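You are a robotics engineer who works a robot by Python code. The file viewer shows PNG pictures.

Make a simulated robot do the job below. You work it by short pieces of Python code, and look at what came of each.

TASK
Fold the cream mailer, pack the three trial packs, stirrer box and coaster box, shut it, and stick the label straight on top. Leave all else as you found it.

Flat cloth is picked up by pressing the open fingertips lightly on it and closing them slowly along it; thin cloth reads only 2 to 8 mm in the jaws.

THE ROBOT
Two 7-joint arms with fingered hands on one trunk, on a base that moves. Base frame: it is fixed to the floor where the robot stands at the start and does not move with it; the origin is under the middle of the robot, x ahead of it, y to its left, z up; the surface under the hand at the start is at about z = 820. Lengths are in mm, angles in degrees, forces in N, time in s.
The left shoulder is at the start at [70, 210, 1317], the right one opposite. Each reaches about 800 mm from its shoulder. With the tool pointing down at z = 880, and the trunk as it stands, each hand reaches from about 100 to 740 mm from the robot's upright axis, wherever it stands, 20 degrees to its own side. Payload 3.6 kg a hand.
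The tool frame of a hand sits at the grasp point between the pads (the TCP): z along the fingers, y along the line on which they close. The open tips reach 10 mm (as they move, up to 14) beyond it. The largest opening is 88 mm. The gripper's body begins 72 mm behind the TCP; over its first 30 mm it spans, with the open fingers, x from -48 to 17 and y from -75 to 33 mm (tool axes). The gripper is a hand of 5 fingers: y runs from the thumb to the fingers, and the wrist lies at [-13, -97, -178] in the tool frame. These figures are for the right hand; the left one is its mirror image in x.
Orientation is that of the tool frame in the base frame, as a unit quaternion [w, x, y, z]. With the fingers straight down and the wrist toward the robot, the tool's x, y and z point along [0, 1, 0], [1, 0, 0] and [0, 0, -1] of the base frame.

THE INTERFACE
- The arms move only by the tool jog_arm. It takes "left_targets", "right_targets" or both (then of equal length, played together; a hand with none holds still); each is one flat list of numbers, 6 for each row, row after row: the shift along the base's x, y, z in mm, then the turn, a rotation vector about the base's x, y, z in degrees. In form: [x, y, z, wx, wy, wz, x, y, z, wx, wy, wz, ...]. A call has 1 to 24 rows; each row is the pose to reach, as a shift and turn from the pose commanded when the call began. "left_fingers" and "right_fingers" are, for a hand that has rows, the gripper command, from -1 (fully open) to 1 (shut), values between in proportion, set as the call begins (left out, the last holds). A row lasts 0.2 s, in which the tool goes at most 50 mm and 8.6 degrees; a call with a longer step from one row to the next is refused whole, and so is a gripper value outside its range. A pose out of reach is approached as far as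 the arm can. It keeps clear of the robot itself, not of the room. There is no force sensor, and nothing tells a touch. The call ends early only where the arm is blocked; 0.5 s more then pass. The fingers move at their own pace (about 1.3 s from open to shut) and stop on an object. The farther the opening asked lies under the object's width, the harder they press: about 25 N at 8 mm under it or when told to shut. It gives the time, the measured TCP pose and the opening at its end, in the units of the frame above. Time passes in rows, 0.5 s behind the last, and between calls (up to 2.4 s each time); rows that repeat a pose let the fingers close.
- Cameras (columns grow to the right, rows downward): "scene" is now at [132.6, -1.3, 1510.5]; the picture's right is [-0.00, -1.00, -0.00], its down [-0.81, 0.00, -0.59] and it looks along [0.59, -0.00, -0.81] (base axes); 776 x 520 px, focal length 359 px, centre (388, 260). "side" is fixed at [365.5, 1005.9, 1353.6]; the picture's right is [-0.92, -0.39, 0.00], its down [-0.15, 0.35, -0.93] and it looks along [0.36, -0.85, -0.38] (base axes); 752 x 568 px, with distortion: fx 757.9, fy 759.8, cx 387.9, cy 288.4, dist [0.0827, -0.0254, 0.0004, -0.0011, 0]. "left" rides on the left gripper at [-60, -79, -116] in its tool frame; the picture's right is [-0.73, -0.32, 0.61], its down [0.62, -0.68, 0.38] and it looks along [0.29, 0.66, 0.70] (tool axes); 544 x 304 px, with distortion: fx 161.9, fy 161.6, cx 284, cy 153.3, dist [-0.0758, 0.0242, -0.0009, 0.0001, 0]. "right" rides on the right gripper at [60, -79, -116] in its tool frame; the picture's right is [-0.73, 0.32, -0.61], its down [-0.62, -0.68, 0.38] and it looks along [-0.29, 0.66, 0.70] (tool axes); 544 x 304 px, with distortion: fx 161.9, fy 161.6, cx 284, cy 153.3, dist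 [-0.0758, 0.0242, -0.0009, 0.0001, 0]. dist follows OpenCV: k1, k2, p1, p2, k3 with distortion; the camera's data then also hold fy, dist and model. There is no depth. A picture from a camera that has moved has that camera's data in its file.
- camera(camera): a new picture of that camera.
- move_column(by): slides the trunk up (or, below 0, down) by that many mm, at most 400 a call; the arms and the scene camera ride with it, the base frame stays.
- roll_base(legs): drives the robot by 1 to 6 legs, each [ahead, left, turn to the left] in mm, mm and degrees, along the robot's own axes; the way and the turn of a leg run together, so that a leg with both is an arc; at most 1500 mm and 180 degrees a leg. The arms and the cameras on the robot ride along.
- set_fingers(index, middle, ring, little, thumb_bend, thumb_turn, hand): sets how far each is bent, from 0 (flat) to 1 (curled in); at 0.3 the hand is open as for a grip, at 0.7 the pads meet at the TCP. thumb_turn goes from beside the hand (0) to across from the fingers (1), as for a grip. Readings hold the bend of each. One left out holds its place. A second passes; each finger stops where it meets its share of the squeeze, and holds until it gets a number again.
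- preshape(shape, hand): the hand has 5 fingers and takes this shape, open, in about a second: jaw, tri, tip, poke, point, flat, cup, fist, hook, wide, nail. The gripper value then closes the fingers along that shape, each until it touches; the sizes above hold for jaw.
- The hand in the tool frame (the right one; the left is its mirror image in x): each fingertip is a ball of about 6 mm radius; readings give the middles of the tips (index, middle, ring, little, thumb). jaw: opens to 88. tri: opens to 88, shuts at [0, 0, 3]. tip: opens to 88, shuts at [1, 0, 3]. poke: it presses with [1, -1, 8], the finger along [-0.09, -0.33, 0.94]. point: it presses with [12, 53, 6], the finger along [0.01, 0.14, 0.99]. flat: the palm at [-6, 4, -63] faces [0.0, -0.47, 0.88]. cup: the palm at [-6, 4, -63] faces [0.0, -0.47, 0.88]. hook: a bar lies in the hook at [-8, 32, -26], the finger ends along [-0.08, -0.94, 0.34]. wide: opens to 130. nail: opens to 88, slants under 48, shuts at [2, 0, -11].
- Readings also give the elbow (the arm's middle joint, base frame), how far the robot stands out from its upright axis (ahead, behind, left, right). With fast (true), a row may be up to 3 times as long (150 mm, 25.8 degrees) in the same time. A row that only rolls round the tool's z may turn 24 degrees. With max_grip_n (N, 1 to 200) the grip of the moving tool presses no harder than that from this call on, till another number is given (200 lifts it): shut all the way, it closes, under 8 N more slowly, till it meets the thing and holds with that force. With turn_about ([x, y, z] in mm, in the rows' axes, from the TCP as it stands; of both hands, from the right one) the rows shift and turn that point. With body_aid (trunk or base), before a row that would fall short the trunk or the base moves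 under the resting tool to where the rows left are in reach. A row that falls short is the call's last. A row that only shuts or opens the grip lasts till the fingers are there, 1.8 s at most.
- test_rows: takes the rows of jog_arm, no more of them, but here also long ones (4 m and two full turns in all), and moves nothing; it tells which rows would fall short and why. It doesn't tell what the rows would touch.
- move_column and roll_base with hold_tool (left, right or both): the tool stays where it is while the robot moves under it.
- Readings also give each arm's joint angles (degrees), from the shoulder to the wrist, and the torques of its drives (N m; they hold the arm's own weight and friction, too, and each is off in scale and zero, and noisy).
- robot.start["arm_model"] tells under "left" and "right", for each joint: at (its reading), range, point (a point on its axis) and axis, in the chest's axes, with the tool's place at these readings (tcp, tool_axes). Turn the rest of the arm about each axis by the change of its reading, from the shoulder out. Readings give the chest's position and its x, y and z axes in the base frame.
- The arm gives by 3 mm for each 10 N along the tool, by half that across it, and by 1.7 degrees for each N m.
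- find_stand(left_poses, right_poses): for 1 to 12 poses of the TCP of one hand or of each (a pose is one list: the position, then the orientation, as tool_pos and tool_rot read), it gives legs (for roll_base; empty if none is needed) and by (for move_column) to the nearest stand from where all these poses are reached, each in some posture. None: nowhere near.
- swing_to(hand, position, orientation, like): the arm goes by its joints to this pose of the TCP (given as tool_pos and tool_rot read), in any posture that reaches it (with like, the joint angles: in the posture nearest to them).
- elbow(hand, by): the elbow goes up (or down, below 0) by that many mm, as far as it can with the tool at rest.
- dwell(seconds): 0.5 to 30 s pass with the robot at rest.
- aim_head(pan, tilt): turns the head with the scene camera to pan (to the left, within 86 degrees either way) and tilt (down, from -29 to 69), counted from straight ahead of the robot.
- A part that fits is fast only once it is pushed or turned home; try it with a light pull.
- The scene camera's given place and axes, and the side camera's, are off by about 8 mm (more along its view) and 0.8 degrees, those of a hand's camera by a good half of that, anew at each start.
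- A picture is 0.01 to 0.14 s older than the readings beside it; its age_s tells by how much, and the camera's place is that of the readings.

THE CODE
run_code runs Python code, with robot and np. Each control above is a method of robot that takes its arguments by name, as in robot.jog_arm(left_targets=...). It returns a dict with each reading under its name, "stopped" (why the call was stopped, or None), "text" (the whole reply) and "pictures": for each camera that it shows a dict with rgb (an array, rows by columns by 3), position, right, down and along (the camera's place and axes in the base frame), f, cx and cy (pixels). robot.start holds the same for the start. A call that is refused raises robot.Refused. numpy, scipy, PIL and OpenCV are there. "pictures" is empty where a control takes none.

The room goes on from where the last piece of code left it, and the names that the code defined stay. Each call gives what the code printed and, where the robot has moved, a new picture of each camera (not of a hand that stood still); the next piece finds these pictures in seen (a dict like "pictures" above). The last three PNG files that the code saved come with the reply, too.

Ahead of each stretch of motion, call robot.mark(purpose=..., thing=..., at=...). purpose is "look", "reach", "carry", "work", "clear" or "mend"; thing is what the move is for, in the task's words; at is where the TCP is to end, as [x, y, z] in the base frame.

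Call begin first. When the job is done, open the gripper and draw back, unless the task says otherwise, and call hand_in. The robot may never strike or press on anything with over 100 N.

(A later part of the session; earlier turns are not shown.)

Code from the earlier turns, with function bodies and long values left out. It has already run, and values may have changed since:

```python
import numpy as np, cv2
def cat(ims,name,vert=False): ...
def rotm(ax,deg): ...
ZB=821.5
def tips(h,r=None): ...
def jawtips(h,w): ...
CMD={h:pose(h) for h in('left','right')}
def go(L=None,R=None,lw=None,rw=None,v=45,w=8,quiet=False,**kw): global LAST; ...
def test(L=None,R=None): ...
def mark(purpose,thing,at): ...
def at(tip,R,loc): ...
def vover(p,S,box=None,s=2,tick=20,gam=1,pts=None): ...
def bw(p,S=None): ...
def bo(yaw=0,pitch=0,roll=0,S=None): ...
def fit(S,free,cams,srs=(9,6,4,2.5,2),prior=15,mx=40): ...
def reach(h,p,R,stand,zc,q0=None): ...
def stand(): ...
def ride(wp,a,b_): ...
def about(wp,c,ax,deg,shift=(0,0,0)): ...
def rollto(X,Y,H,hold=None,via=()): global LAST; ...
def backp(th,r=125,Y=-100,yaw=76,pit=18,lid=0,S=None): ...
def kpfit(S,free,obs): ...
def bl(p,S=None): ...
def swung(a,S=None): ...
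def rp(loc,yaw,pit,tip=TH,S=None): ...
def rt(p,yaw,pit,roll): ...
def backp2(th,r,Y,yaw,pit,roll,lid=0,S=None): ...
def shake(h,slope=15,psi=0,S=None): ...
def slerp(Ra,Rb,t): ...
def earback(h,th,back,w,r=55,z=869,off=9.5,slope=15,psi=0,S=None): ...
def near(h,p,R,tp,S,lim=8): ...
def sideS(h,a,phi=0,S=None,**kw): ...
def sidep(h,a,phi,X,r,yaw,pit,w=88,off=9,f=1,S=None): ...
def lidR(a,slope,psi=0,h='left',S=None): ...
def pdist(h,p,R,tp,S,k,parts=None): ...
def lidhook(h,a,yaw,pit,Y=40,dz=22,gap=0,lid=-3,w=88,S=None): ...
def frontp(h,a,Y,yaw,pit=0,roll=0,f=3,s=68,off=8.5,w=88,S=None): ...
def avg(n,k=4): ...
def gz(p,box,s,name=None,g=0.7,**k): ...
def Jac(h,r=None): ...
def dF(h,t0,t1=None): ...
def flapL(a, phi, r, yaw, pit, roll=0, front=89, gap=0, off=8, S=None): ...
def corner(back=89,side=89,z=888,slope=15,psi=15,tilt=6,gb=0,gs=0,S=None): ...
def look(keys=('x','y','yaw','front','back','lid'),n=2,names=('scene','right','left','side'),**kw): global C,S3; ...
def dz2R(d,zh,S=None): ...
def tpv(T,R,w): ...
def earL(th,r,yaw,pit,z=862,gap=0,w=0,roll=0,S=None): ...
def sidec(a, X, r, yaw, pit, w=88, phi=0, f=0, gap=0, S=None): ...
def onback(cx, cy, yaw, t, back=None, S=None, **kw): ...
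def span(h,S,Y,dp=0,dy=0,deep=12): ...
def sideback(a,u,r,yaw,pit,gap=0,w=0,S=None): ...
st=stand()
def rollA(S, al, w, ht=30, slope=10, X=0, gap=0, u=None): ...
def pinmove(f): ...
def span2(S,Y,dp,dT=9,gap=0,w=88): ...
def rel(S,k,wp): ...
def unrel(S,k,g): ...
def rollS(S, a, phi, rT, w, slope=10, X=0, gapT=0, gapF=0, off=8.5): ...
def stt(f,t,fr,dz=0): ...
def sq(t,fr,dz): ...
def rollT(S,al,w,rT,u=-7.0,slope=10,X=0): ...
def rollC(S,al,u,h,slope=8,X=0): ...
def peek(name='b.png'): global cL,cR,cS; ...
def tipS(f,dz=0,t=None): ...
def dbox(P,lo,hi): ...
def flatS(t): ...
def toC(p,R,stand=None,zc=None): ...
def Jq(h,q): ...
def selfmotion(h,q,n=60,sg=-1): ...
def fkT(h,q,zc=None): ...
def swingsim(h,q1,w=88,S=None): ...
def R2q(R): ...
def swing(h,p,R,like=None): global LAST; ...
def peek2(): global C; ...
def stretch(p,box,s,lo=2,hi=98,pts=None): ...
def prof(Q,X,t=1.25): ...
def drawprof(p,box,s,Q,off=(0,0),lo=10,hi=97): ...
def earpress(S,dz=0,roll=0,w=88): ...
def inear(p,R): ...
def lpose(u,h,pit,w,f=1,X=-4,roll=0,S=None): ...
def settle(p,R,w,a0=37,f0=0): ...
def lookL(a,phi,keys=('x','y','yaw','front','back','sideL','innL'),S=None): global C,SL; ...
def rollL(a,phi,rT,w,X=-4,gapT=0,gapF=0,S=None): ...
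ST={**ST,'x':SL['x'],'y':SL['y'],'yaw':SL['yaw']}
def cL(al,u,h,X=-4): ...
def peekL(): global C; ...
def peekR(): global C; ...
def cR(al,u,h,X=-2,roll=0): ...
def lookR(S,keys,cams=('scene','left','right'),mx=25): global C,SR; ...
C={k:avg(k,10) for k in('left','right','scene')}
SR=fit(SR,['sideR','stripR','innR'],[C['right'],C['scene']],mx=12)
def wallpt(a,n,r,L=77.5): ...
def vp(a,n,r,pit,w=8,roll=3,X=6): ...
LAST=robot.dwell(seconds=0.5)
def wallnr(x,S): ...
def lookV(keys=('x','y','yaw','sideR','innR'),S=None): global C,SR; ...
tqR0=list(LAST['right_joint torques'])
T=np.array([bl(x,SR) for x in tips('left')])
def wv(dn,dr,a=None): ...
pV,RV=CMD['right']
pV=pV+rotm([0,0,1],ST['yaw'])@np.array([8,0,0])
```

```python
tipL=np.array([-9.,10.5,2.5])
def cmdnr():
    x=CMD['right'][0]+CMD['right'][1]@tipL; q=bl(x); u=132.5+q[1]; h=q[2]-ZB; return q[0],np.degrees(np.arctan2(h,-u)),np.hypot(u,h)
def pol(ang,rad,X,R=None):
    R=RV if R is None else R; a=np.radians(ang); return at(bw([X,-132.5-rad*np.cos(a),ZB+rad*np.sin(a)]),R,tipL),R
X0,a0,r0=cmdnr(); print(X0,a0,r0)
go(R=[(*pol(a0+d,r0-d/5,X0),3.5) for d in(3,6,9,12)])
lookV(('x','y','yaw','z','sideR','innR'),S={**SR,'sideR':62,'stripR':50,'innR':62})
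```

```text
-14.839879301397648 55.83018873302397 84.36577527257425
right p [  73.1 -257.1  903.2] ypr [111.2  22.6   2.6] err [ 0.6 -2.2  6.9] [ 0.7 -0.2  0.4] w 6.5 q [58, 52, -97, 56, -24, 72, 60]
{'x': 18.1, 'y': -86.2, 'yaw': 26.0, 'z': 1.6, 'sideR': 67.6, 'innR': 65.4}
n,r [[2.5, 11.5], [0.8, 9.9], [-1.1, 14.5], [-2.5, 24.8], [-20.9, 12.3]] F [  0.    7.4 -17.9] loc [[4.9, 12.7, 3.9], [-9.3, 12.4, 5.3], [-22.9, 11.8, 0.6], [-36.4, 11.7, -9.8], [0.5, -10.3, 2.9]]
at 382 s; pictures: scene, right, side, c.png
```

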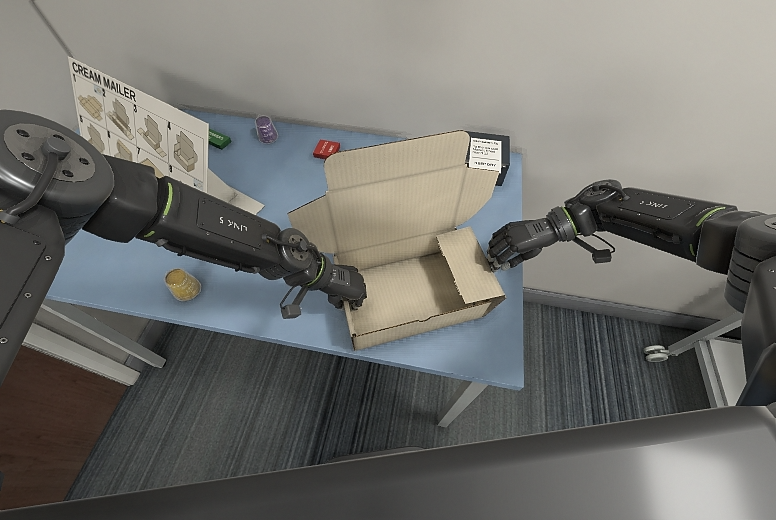

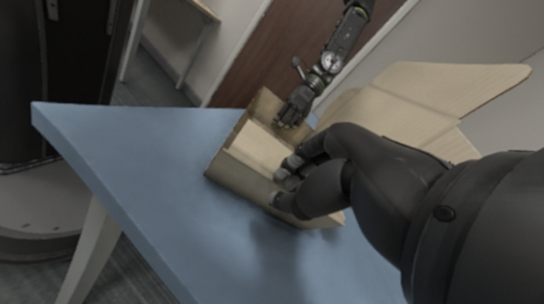

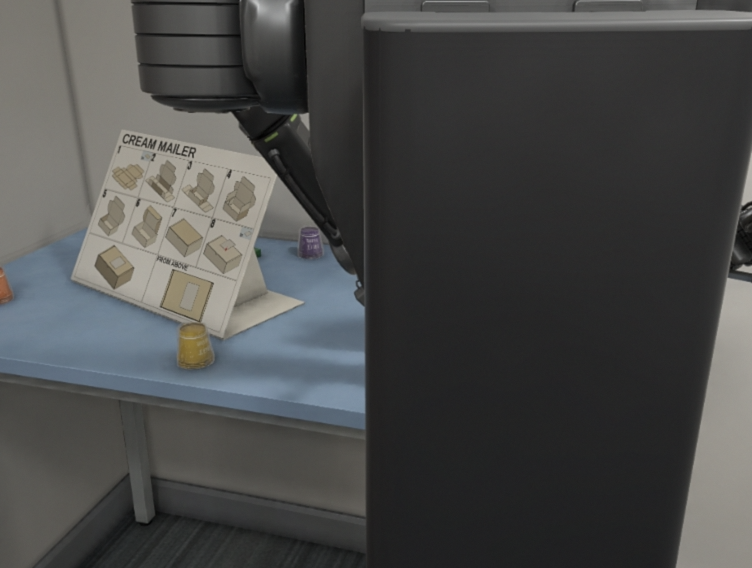

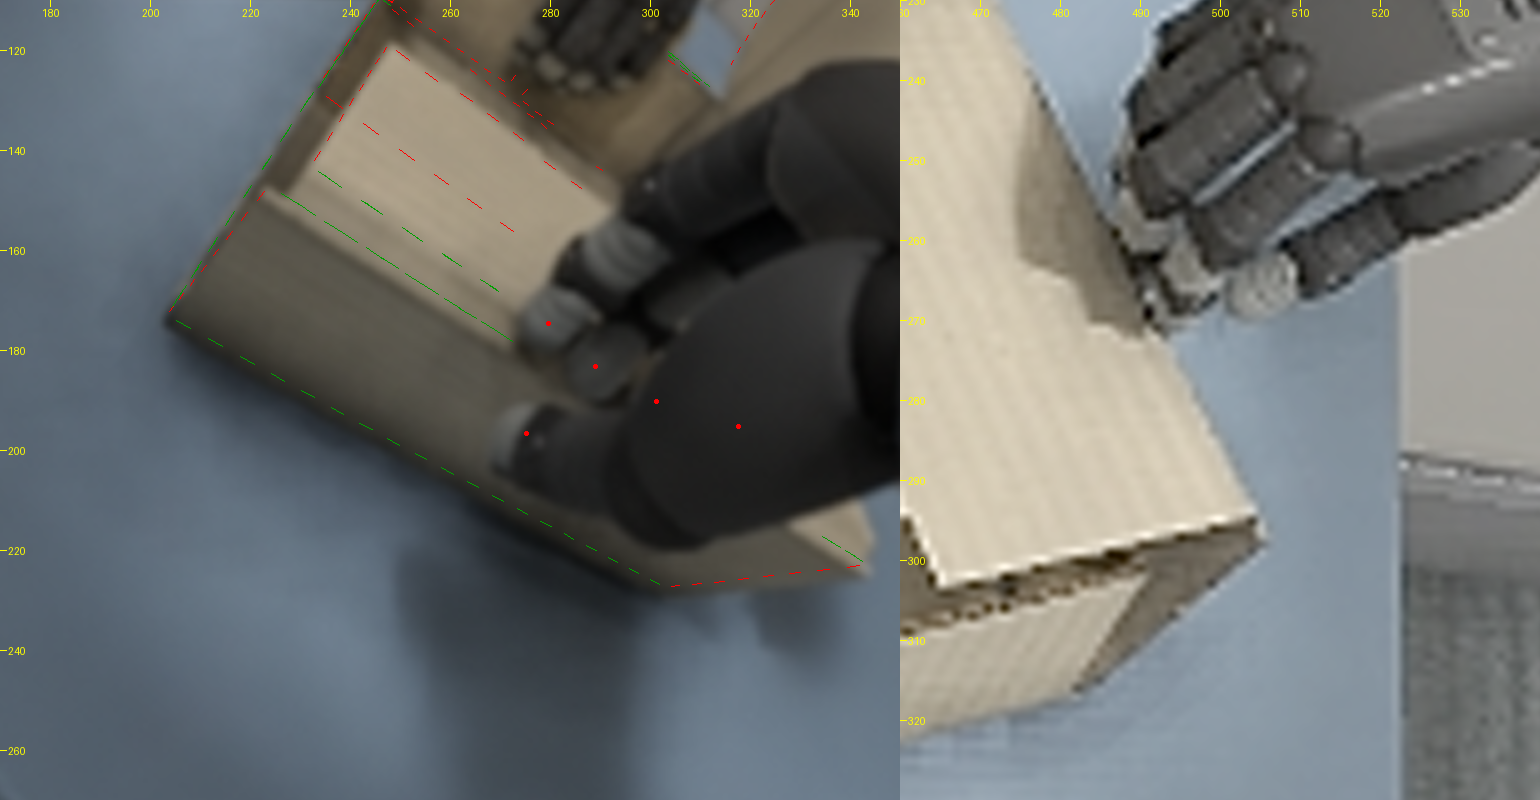

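```python
ST.update({k:SR[k] for k in('x','y','yaw')})
def rpose(u,h,pit,w,f=1,X=-2,roll=0,yaw=90,S=None):
    S=S or ST; R=bo(yaw,pit,roll,S=S); tp=jawtips('right',w); return at(bw([X,-132.5+u,ZB+h],S),R,tp[f]),R
sw=[(46,100,0),(42,81,-3),(25,83,-4),(5,86,-5),(-30,88,-6),(-65,86,-7),(-92,76,-7),(-112,62,-7),(-130,38,-7),(-138,18,-6),(-140,9,-5)]
q=LAST['right_joint angles']
for u,h,pit in sw:
    m,q=reach('right',*rpose(u,h,pit,46,yaw=84),st,1319,q0=q); print(u,h,round(m,1),q)
test(R=[rpose(u,h,pit,46,yaw=84) for u,h,pit in sw])
```

```text
46 100 29.6 [62, 56, -90, 88, -66, 51, 101]
42 81 30.2 [60, 55, -90, 87, -70, 51, 103]
25 83 29.0 [62, 56, -91, 86, -69, 52, 102]
5 86 27.6 [63, 57, -92, 84, -68, 53, 99]
-30 88 25.3 [65, 59, -94, 80, -64, 56, 94]
-65 86 22.9 [66, 59, -95, 75, -61, 58, 88]
-92 76 21.2 [65, 58, -96, 68, -57, 60, 81]
-112 62 19.8 [64, 56, -97, 61, -54, 61, 75]
-130 38 18.0 [61, 52, -97, 50, -50, 63, 68]
-138 18 15.3 [59, 47, -97, 39, -46, 66, 61]
-140 9 12.8 [57, 44, -97, 32, -43, 68, 57]
every row is in reach
right fingertips at the last pose, as now bent (base frame): [[329.0, -97.0, 831.0], [334.0, -110.0, 830.0], [340.0, -122.0, 835.0], [348.0, -133.0, 845.0], [310.0, -112.0, 834.0]]
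at 382 s; pictures: scene, side
```

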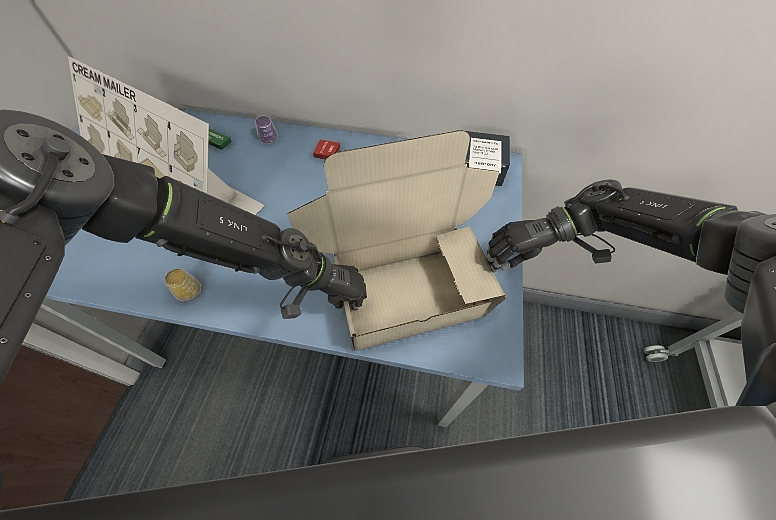

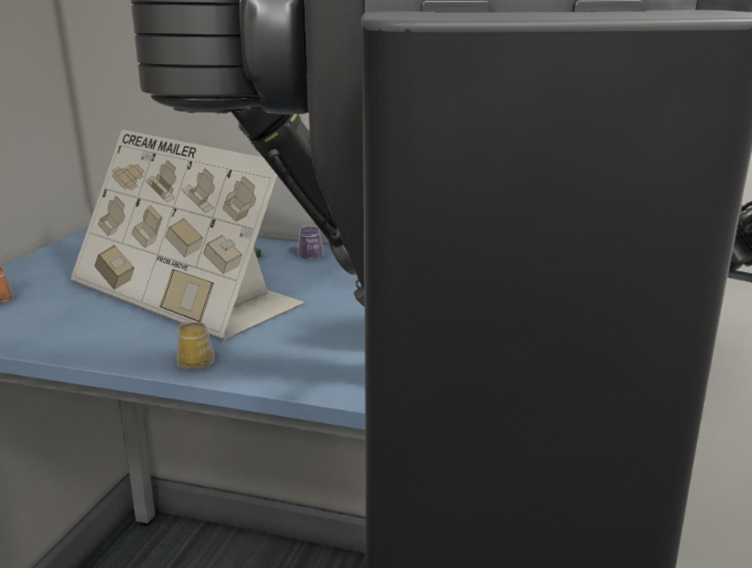

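```python
X0,a1,r1=cmdnr()
mark('mend','cream mailer right flap',rpose(48,100,0,46,yaw=84)[0])
go(R=[(*pol(a1-6,r1+9,X0),5),(*pol(a1-10,r1+26,X0),12)],quiet=True)
go(R=[rpose(5,116,10,46,yaw=84),rpose(48,102,0,46,yaw=84)],rw=46,v=28)
lookR({**ST,'sideR':52,'stripR':37,'innR':78},('x','y','yaw','sideR','innR'),mx=14)
```

```text
right p [  55.6 -194.4  924.7] ypr [110.4   0.2  -0.3] err [ 0.8 -1.1 -1.8] [ 0.3 -0.2  0.4] w 45.2 q [78, 55, -114, 89, -52, 43, 95]
{'x': 16.2, 'y': -88.9, 'yaw': 25.2, 'sideR': 56.2, 'innR': 79.1}
tips u,h [[49.2, 99.9], [48.7, 99.2], [47.5, 102.8], [47.2, 114.0], [-8.1, 99.9]] 45.2
at 385 s; pictures: scene, right, side, a.png, c.png
```

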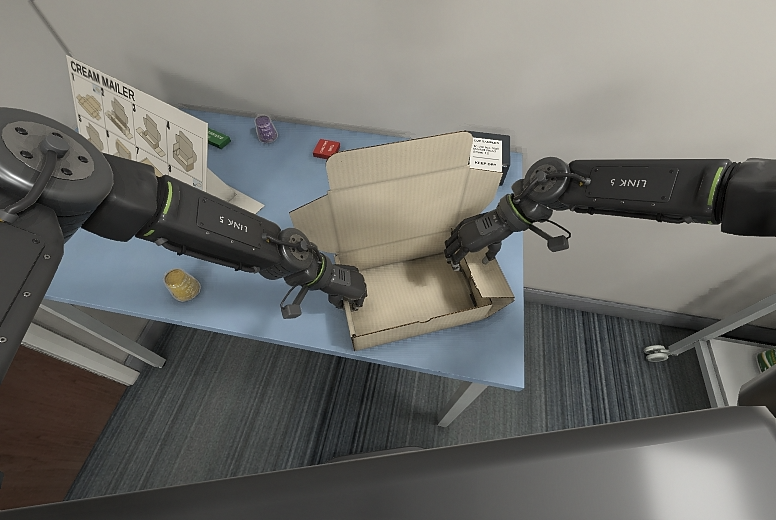

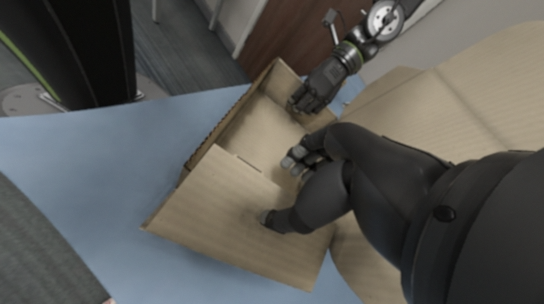

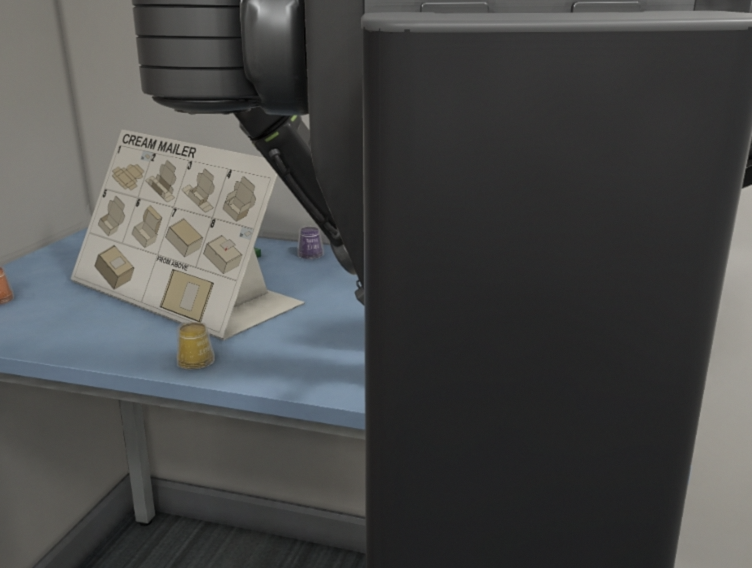

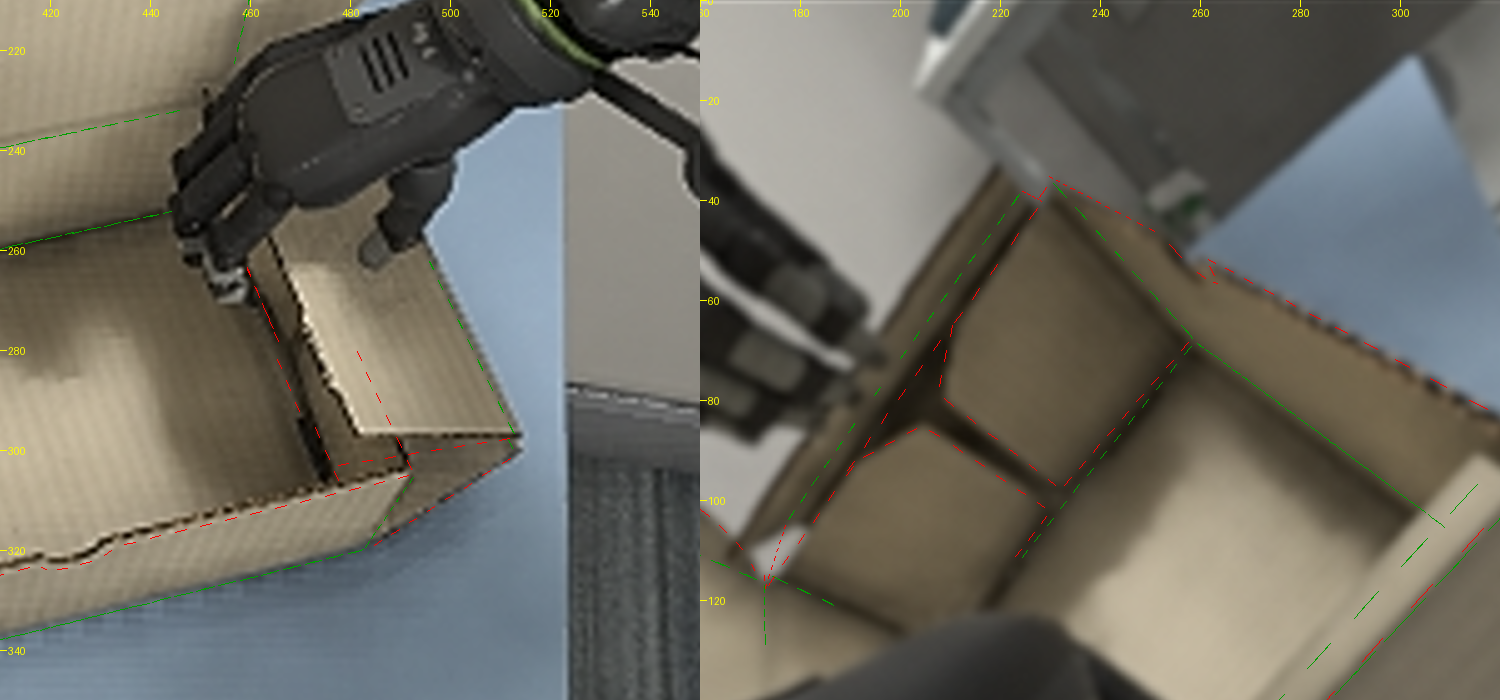

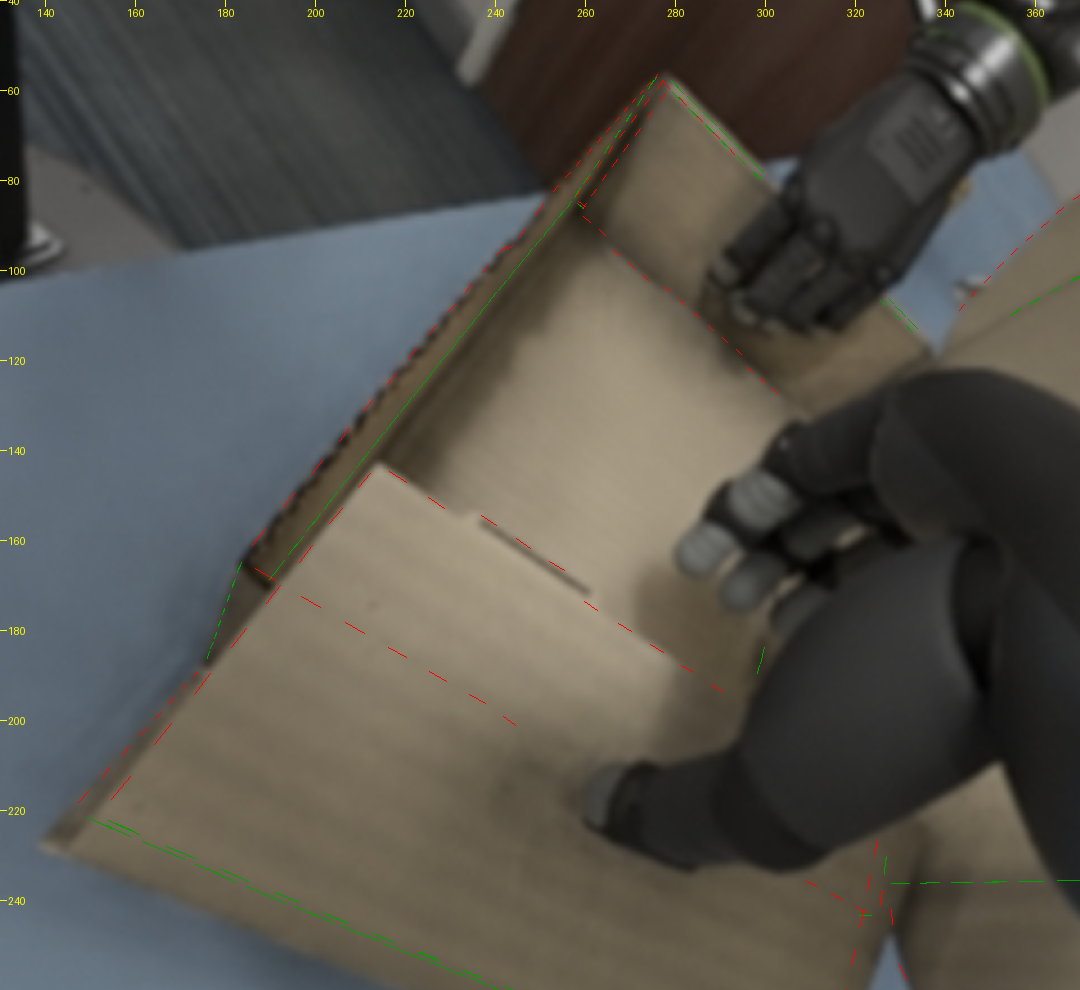

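```python
C={k:avg(k,8) for k in('scene','left','right')}
cat([stretch(C['right'],(125,195,185,255),12),stretch(C['scene'],(470,280,530,330),14)],'b.png')
SR=fit({**ST,'sideR':53,'stripR':45,'innR':55},['x','y','yaw','sideR','innR'],[C[k] for k in C],mx=20); print(SR)
cat([vover(C['scene'],SR,(410,210,550,350),5),vover(C['left'],SR,(160,0,320,140),5)],'a.png')
vover(C['right'],SR,(110,100,370,304),4.5).save('c.png')
```

```text
{'x': 16.2, 'y': -89.0, 'yaw': 25.2, 'front': 87.8, 'feL': 90, 'feR': 90, 'back': 89.4, 'lid': -2.4, 'beR': 90, 'sideR': 52.1, 'stripR': 45, 'innR': 61.3, 'beL': 90, 'tilt': 0, 'z': 0, 'roll': 0, 'sideL': 90, 'innL': 90, 'stripL': 90}
at 385 s; pictures: b.png, a.png, c.png
```

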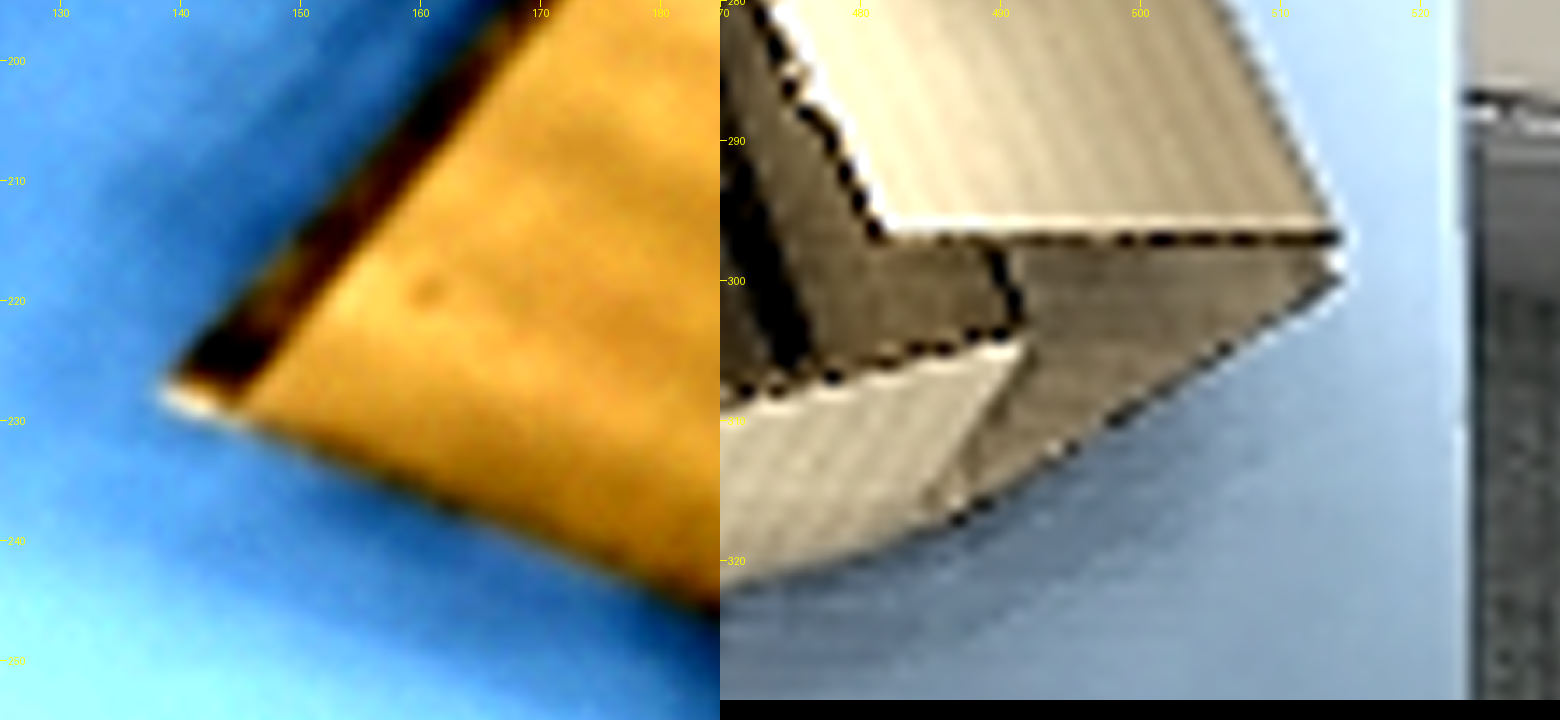

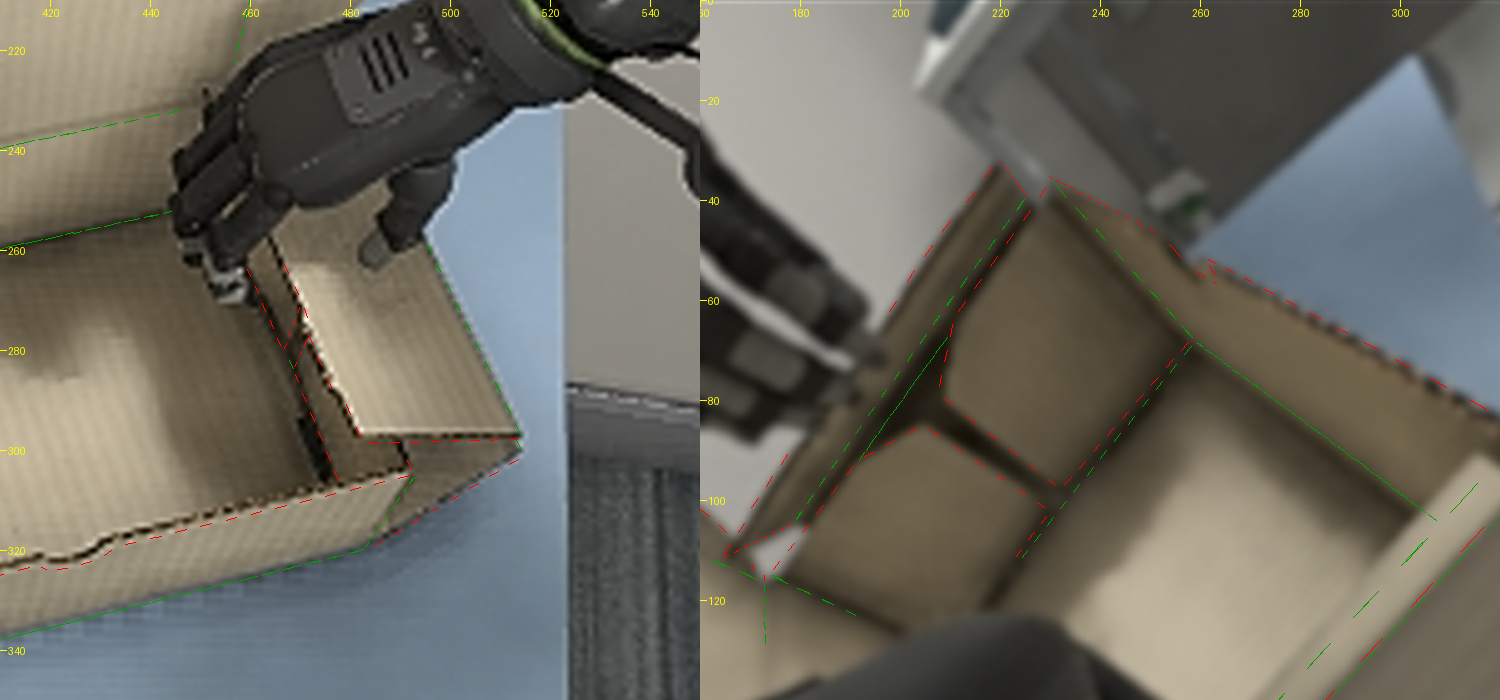

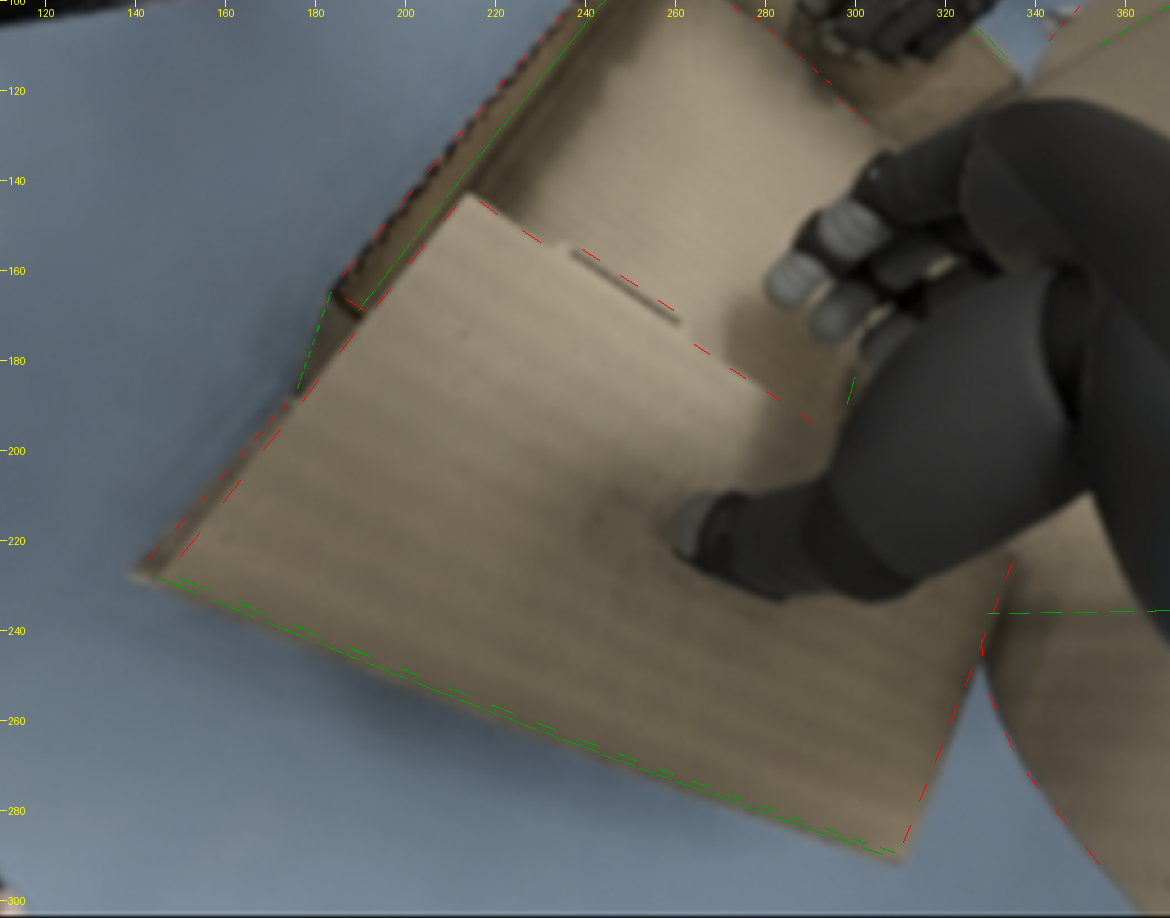

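```python
ST.update({k:SR[k] for k in('x','y','yaw')})
sw=[(40,90,-6),(22,89,-7),(3,89,-7),(-30,90,-7),(-65,87,-7),(-92,76,-7)]
mark('mend','cream mailer right flap',rpose(-92,76,-7,46,yaw=85)[0])
go(R=[(*rpose(u,h,pit,46,yaw=85),14) for u,h,pit in sw])
def lookR(S,keys,cams=('scene','left','right'),mx=25):
    global C,SR
    C={k:avg(k,4) for k in('scene','left','right')}
    SR=fit(S,list(keys),[C[k] for k in cams],mx=mx); print({k:SR[k] for k in keys})
    T=np.array([bl(x,SR) for x in tips('right')]); print('tips u,h',np.c_[132.5+T[:,1],T[:,2]-ZB].round(1).tolist(),LAST['right_width'])
    cat([vover(C['scene'],SR,(420,190,590,350),4.4),vover(C['right'],SR,(130,60,380,260),3.5)],'c.png')
lookR({**ST,'sideR':18,'stripR':15,'innR':42},('x','y','yaw','sideR','innR'),mx=20)
```

```text
right p [ 111.4 -322.   902.5] ypr [110.7  -6.7   0.1] err [ 0.   0.8 -1.5] [0.2 0.1 0.5] w 45.4 q [75, 58, -112, 70, -49, 55, 78]
{'x': 17.4, 'y': -89.6, 'yaw': 25.5, 'sideR': 7.6, 'innR': 55.4}
tips u,h [[-89.4, 74.3], [-89.9, 73.5], [-89.6, 78.4], [-89.8, 87.9], [-146.3, 81.2]] 45.4
at 389 s; pictures: scene, right, side, c.png
```

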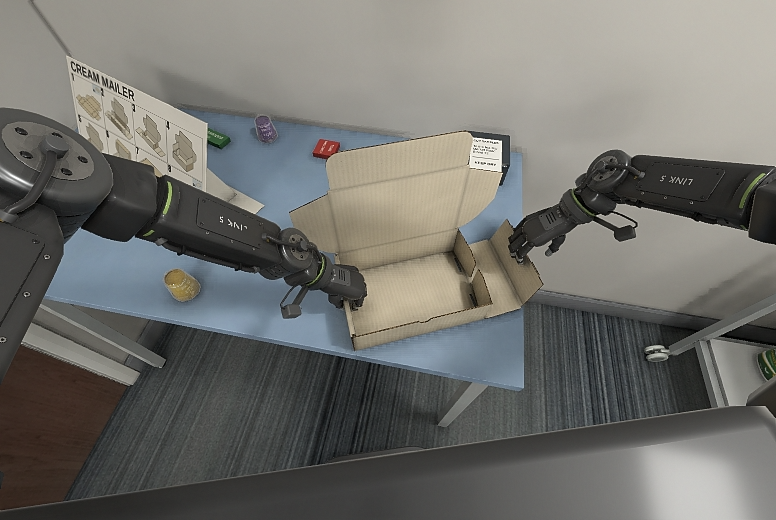

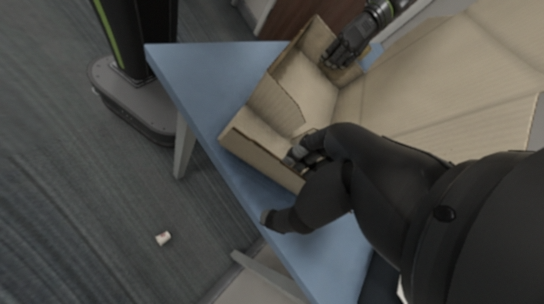

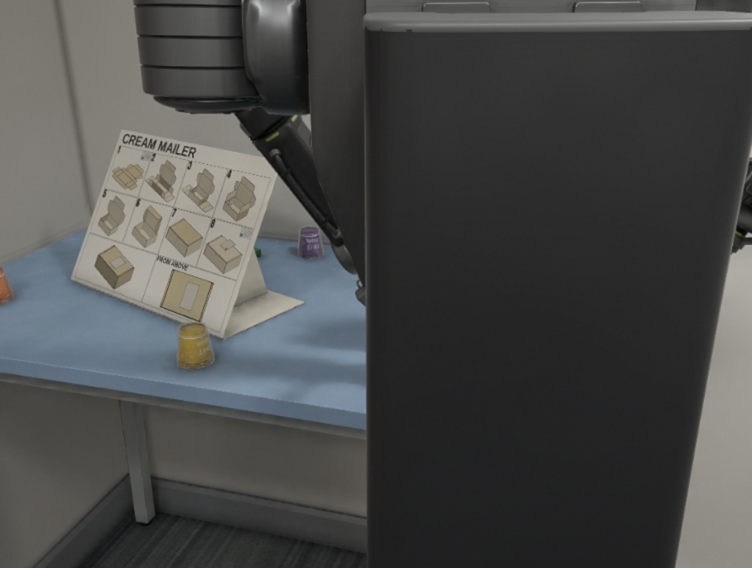

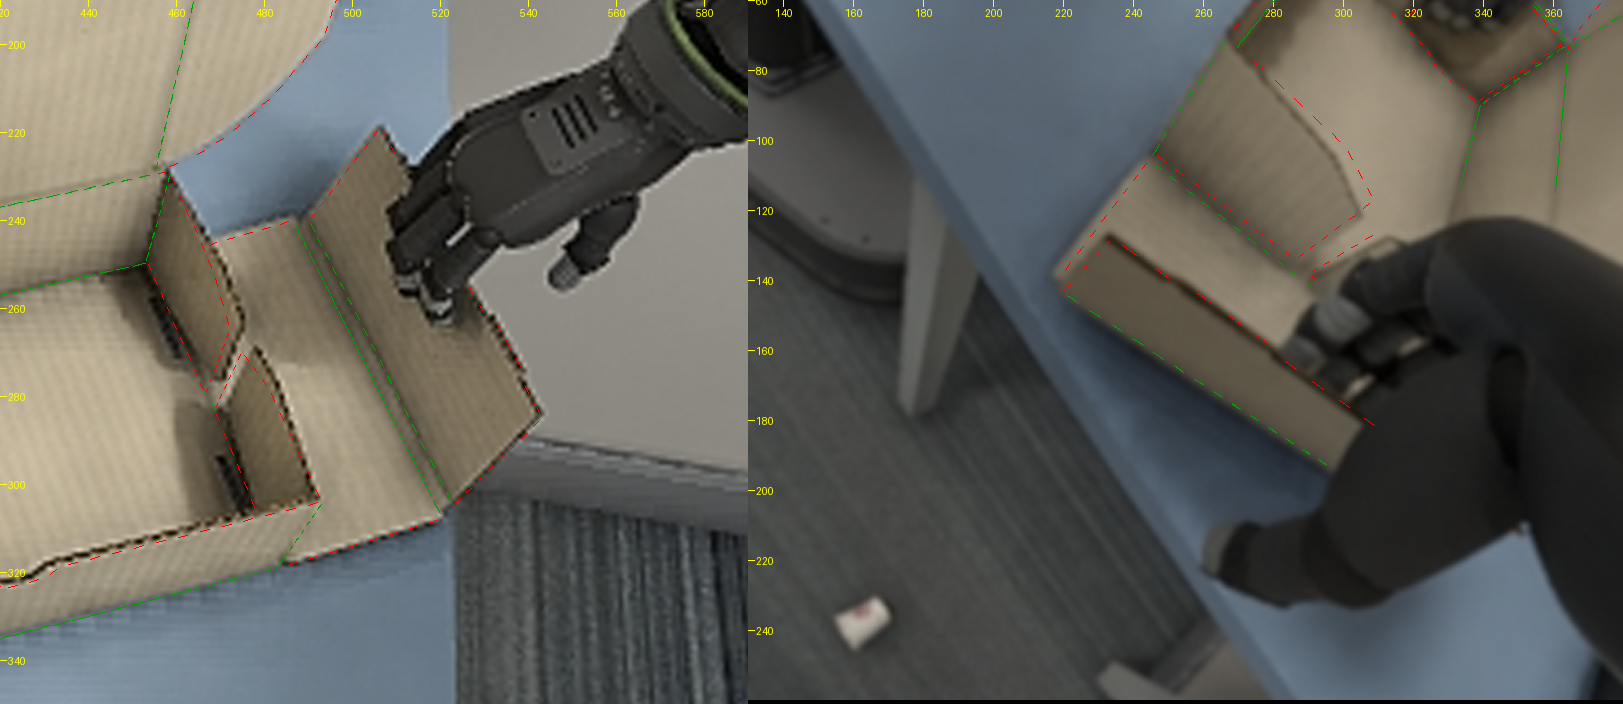

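```python
cupview1=C['right']
ST.update({k:SR[k] for k in('x','y','yaw')})
sw=[(-110,60,-6),(-126,40,-5),(-134,22,-4),(-136,9.5,-3)]
go(R=[(*rpose(u,h,pit,46,yaw=85),12) for u,h,pit in sw])
lookR({**ST,'sideR':1,'stripR':-5,'innR':6},('x','y','yaw','sideR','innR'),mx=20)
cupview2=C['right']
stretch(C['right'],(190,60,320,200),8).save('a.png')
```

```text
right p [ 133.3 -360.8  834.9] ypr [111.1  -2.8  -0.1] err [ 0.5  2.2 -0.6] [0.2 0.  0.6] w 45.6 q [59, 44, -103, 32, -36, 69, 54]
{'x': 16.9, 'y': -89.6, 'yaw': 25.4, 'sideR': 4.0, 'innR': -4.3}
tips u,h [[-133.7, 8.6], [-134.3, 9.6], [-134.0, 13.0], [-134.7, 22.5], [-192.4, 12.2]] 45.6
at 391 s; pictures: scene, right, side, c.png, a.png
```

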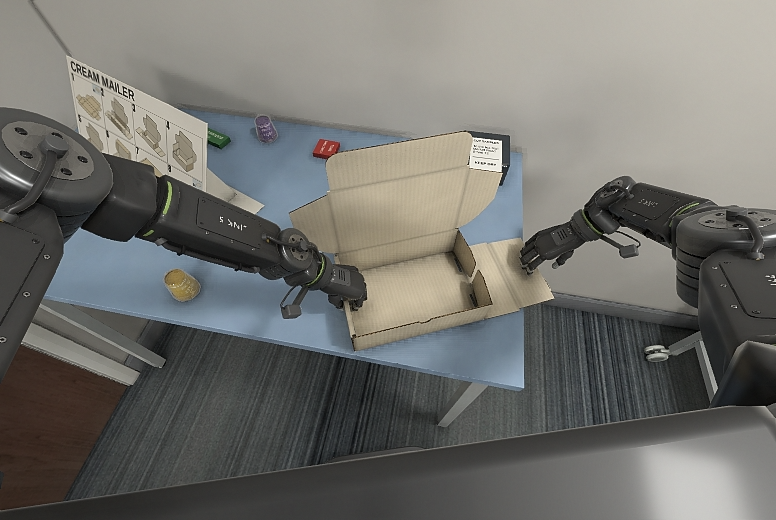

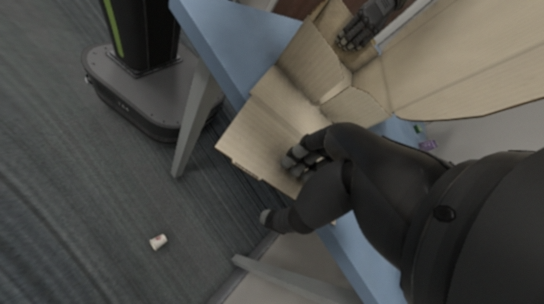

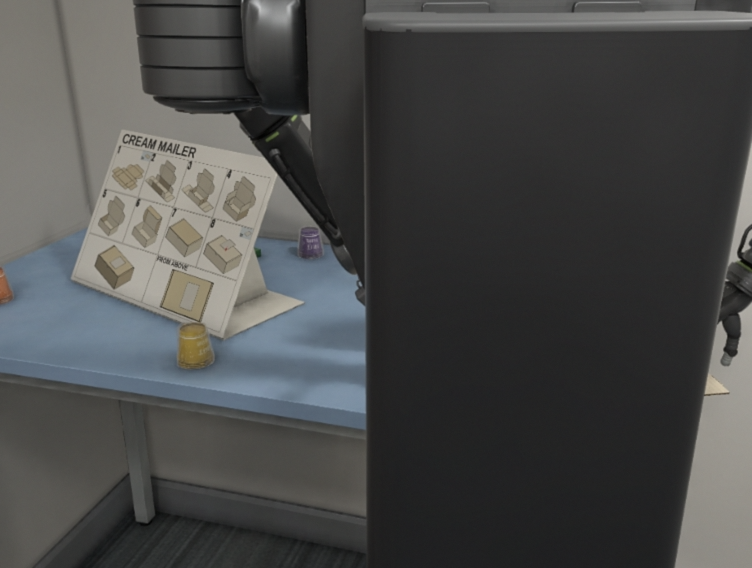

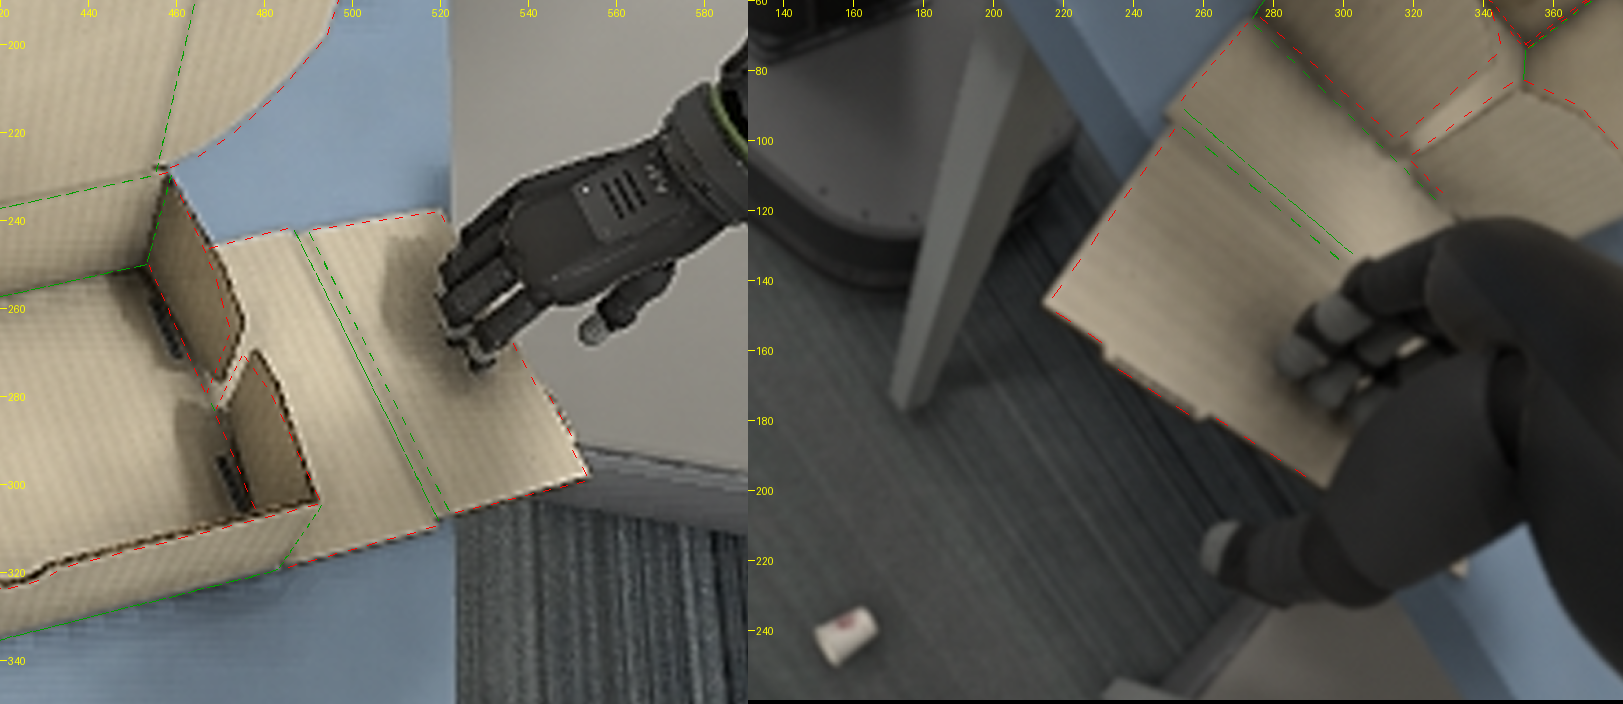

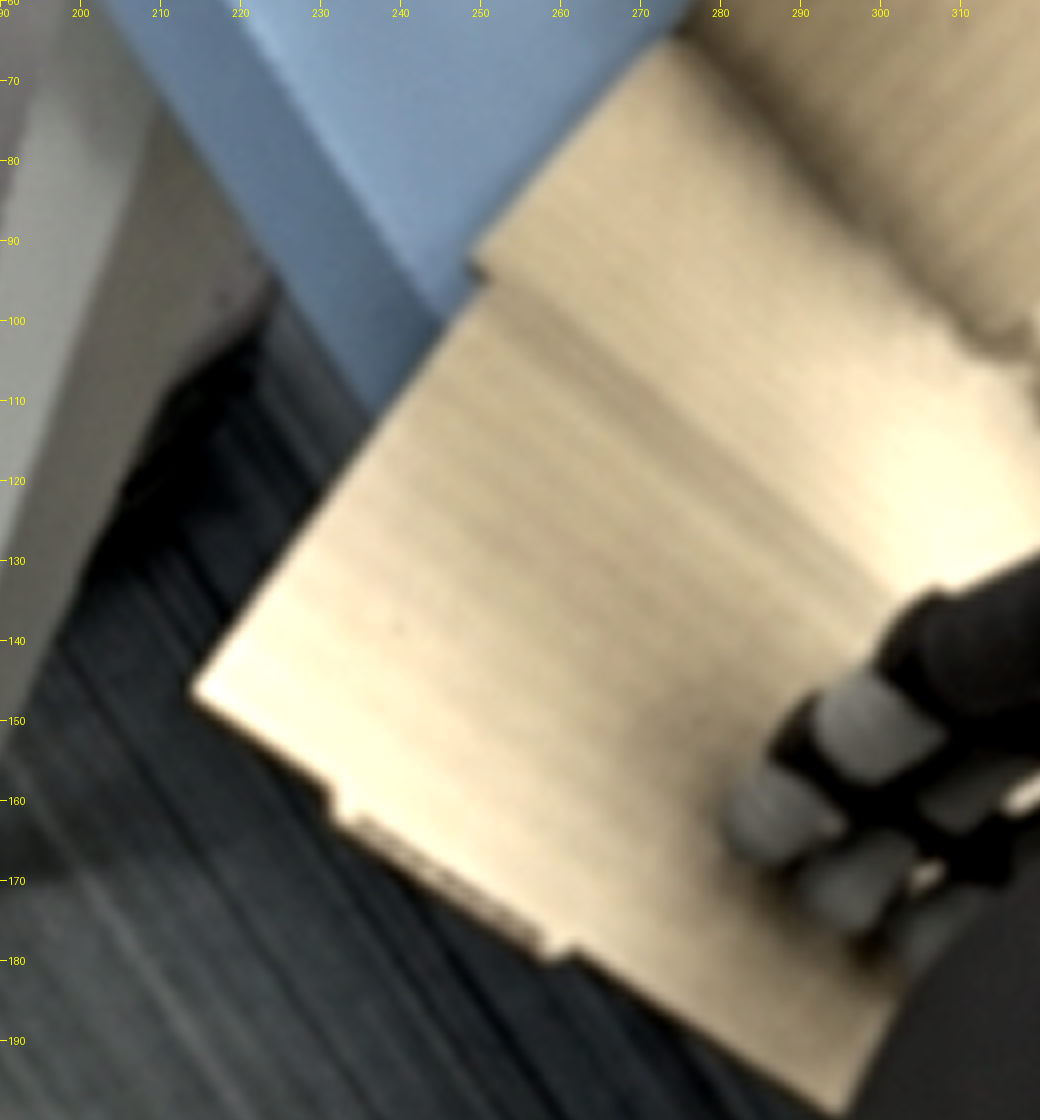

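```python
tqR0=list(LAST['right_joint torques']); refR=C['right']
sw=[(-110,10,-3,10),(-88,9.5,-1,10),(-81,8,1,6),(-81,1,1,4)]
go(R=[(*rpose(u,h,pit,46,yaw=87),v) for u,h,pit,v in sw])
lookR({**ST,'sideR':0,'stripR':0,'innR':2},('x','y','yaw'),mx=20); print(dF('right',tqR0))
stretch(C['right'],(170,90,310,230),7).save('a.png')
```

```text
right p [ 112.6 -313.4  832.1] ypr [112.8   0.5  -0.5] err [2.3 0.1 7.1] [-0.2 -0.6  0.3] w 46.1 q [59, 46, -103, 44, -36, 64, 58]
{'x': 16.8, 'y': -89.8, 'yaw': 25.4}
tips u,h [[-81.7, 7.4], [-83.6, 8.2], [-81.4, 12.1], [-82.2, 21.7], [-141.0, 8.4]] 46.1
[ -0.    5.1 -21.1]
at 394 s; pictures: scene, right, side, c.png, a.png
```

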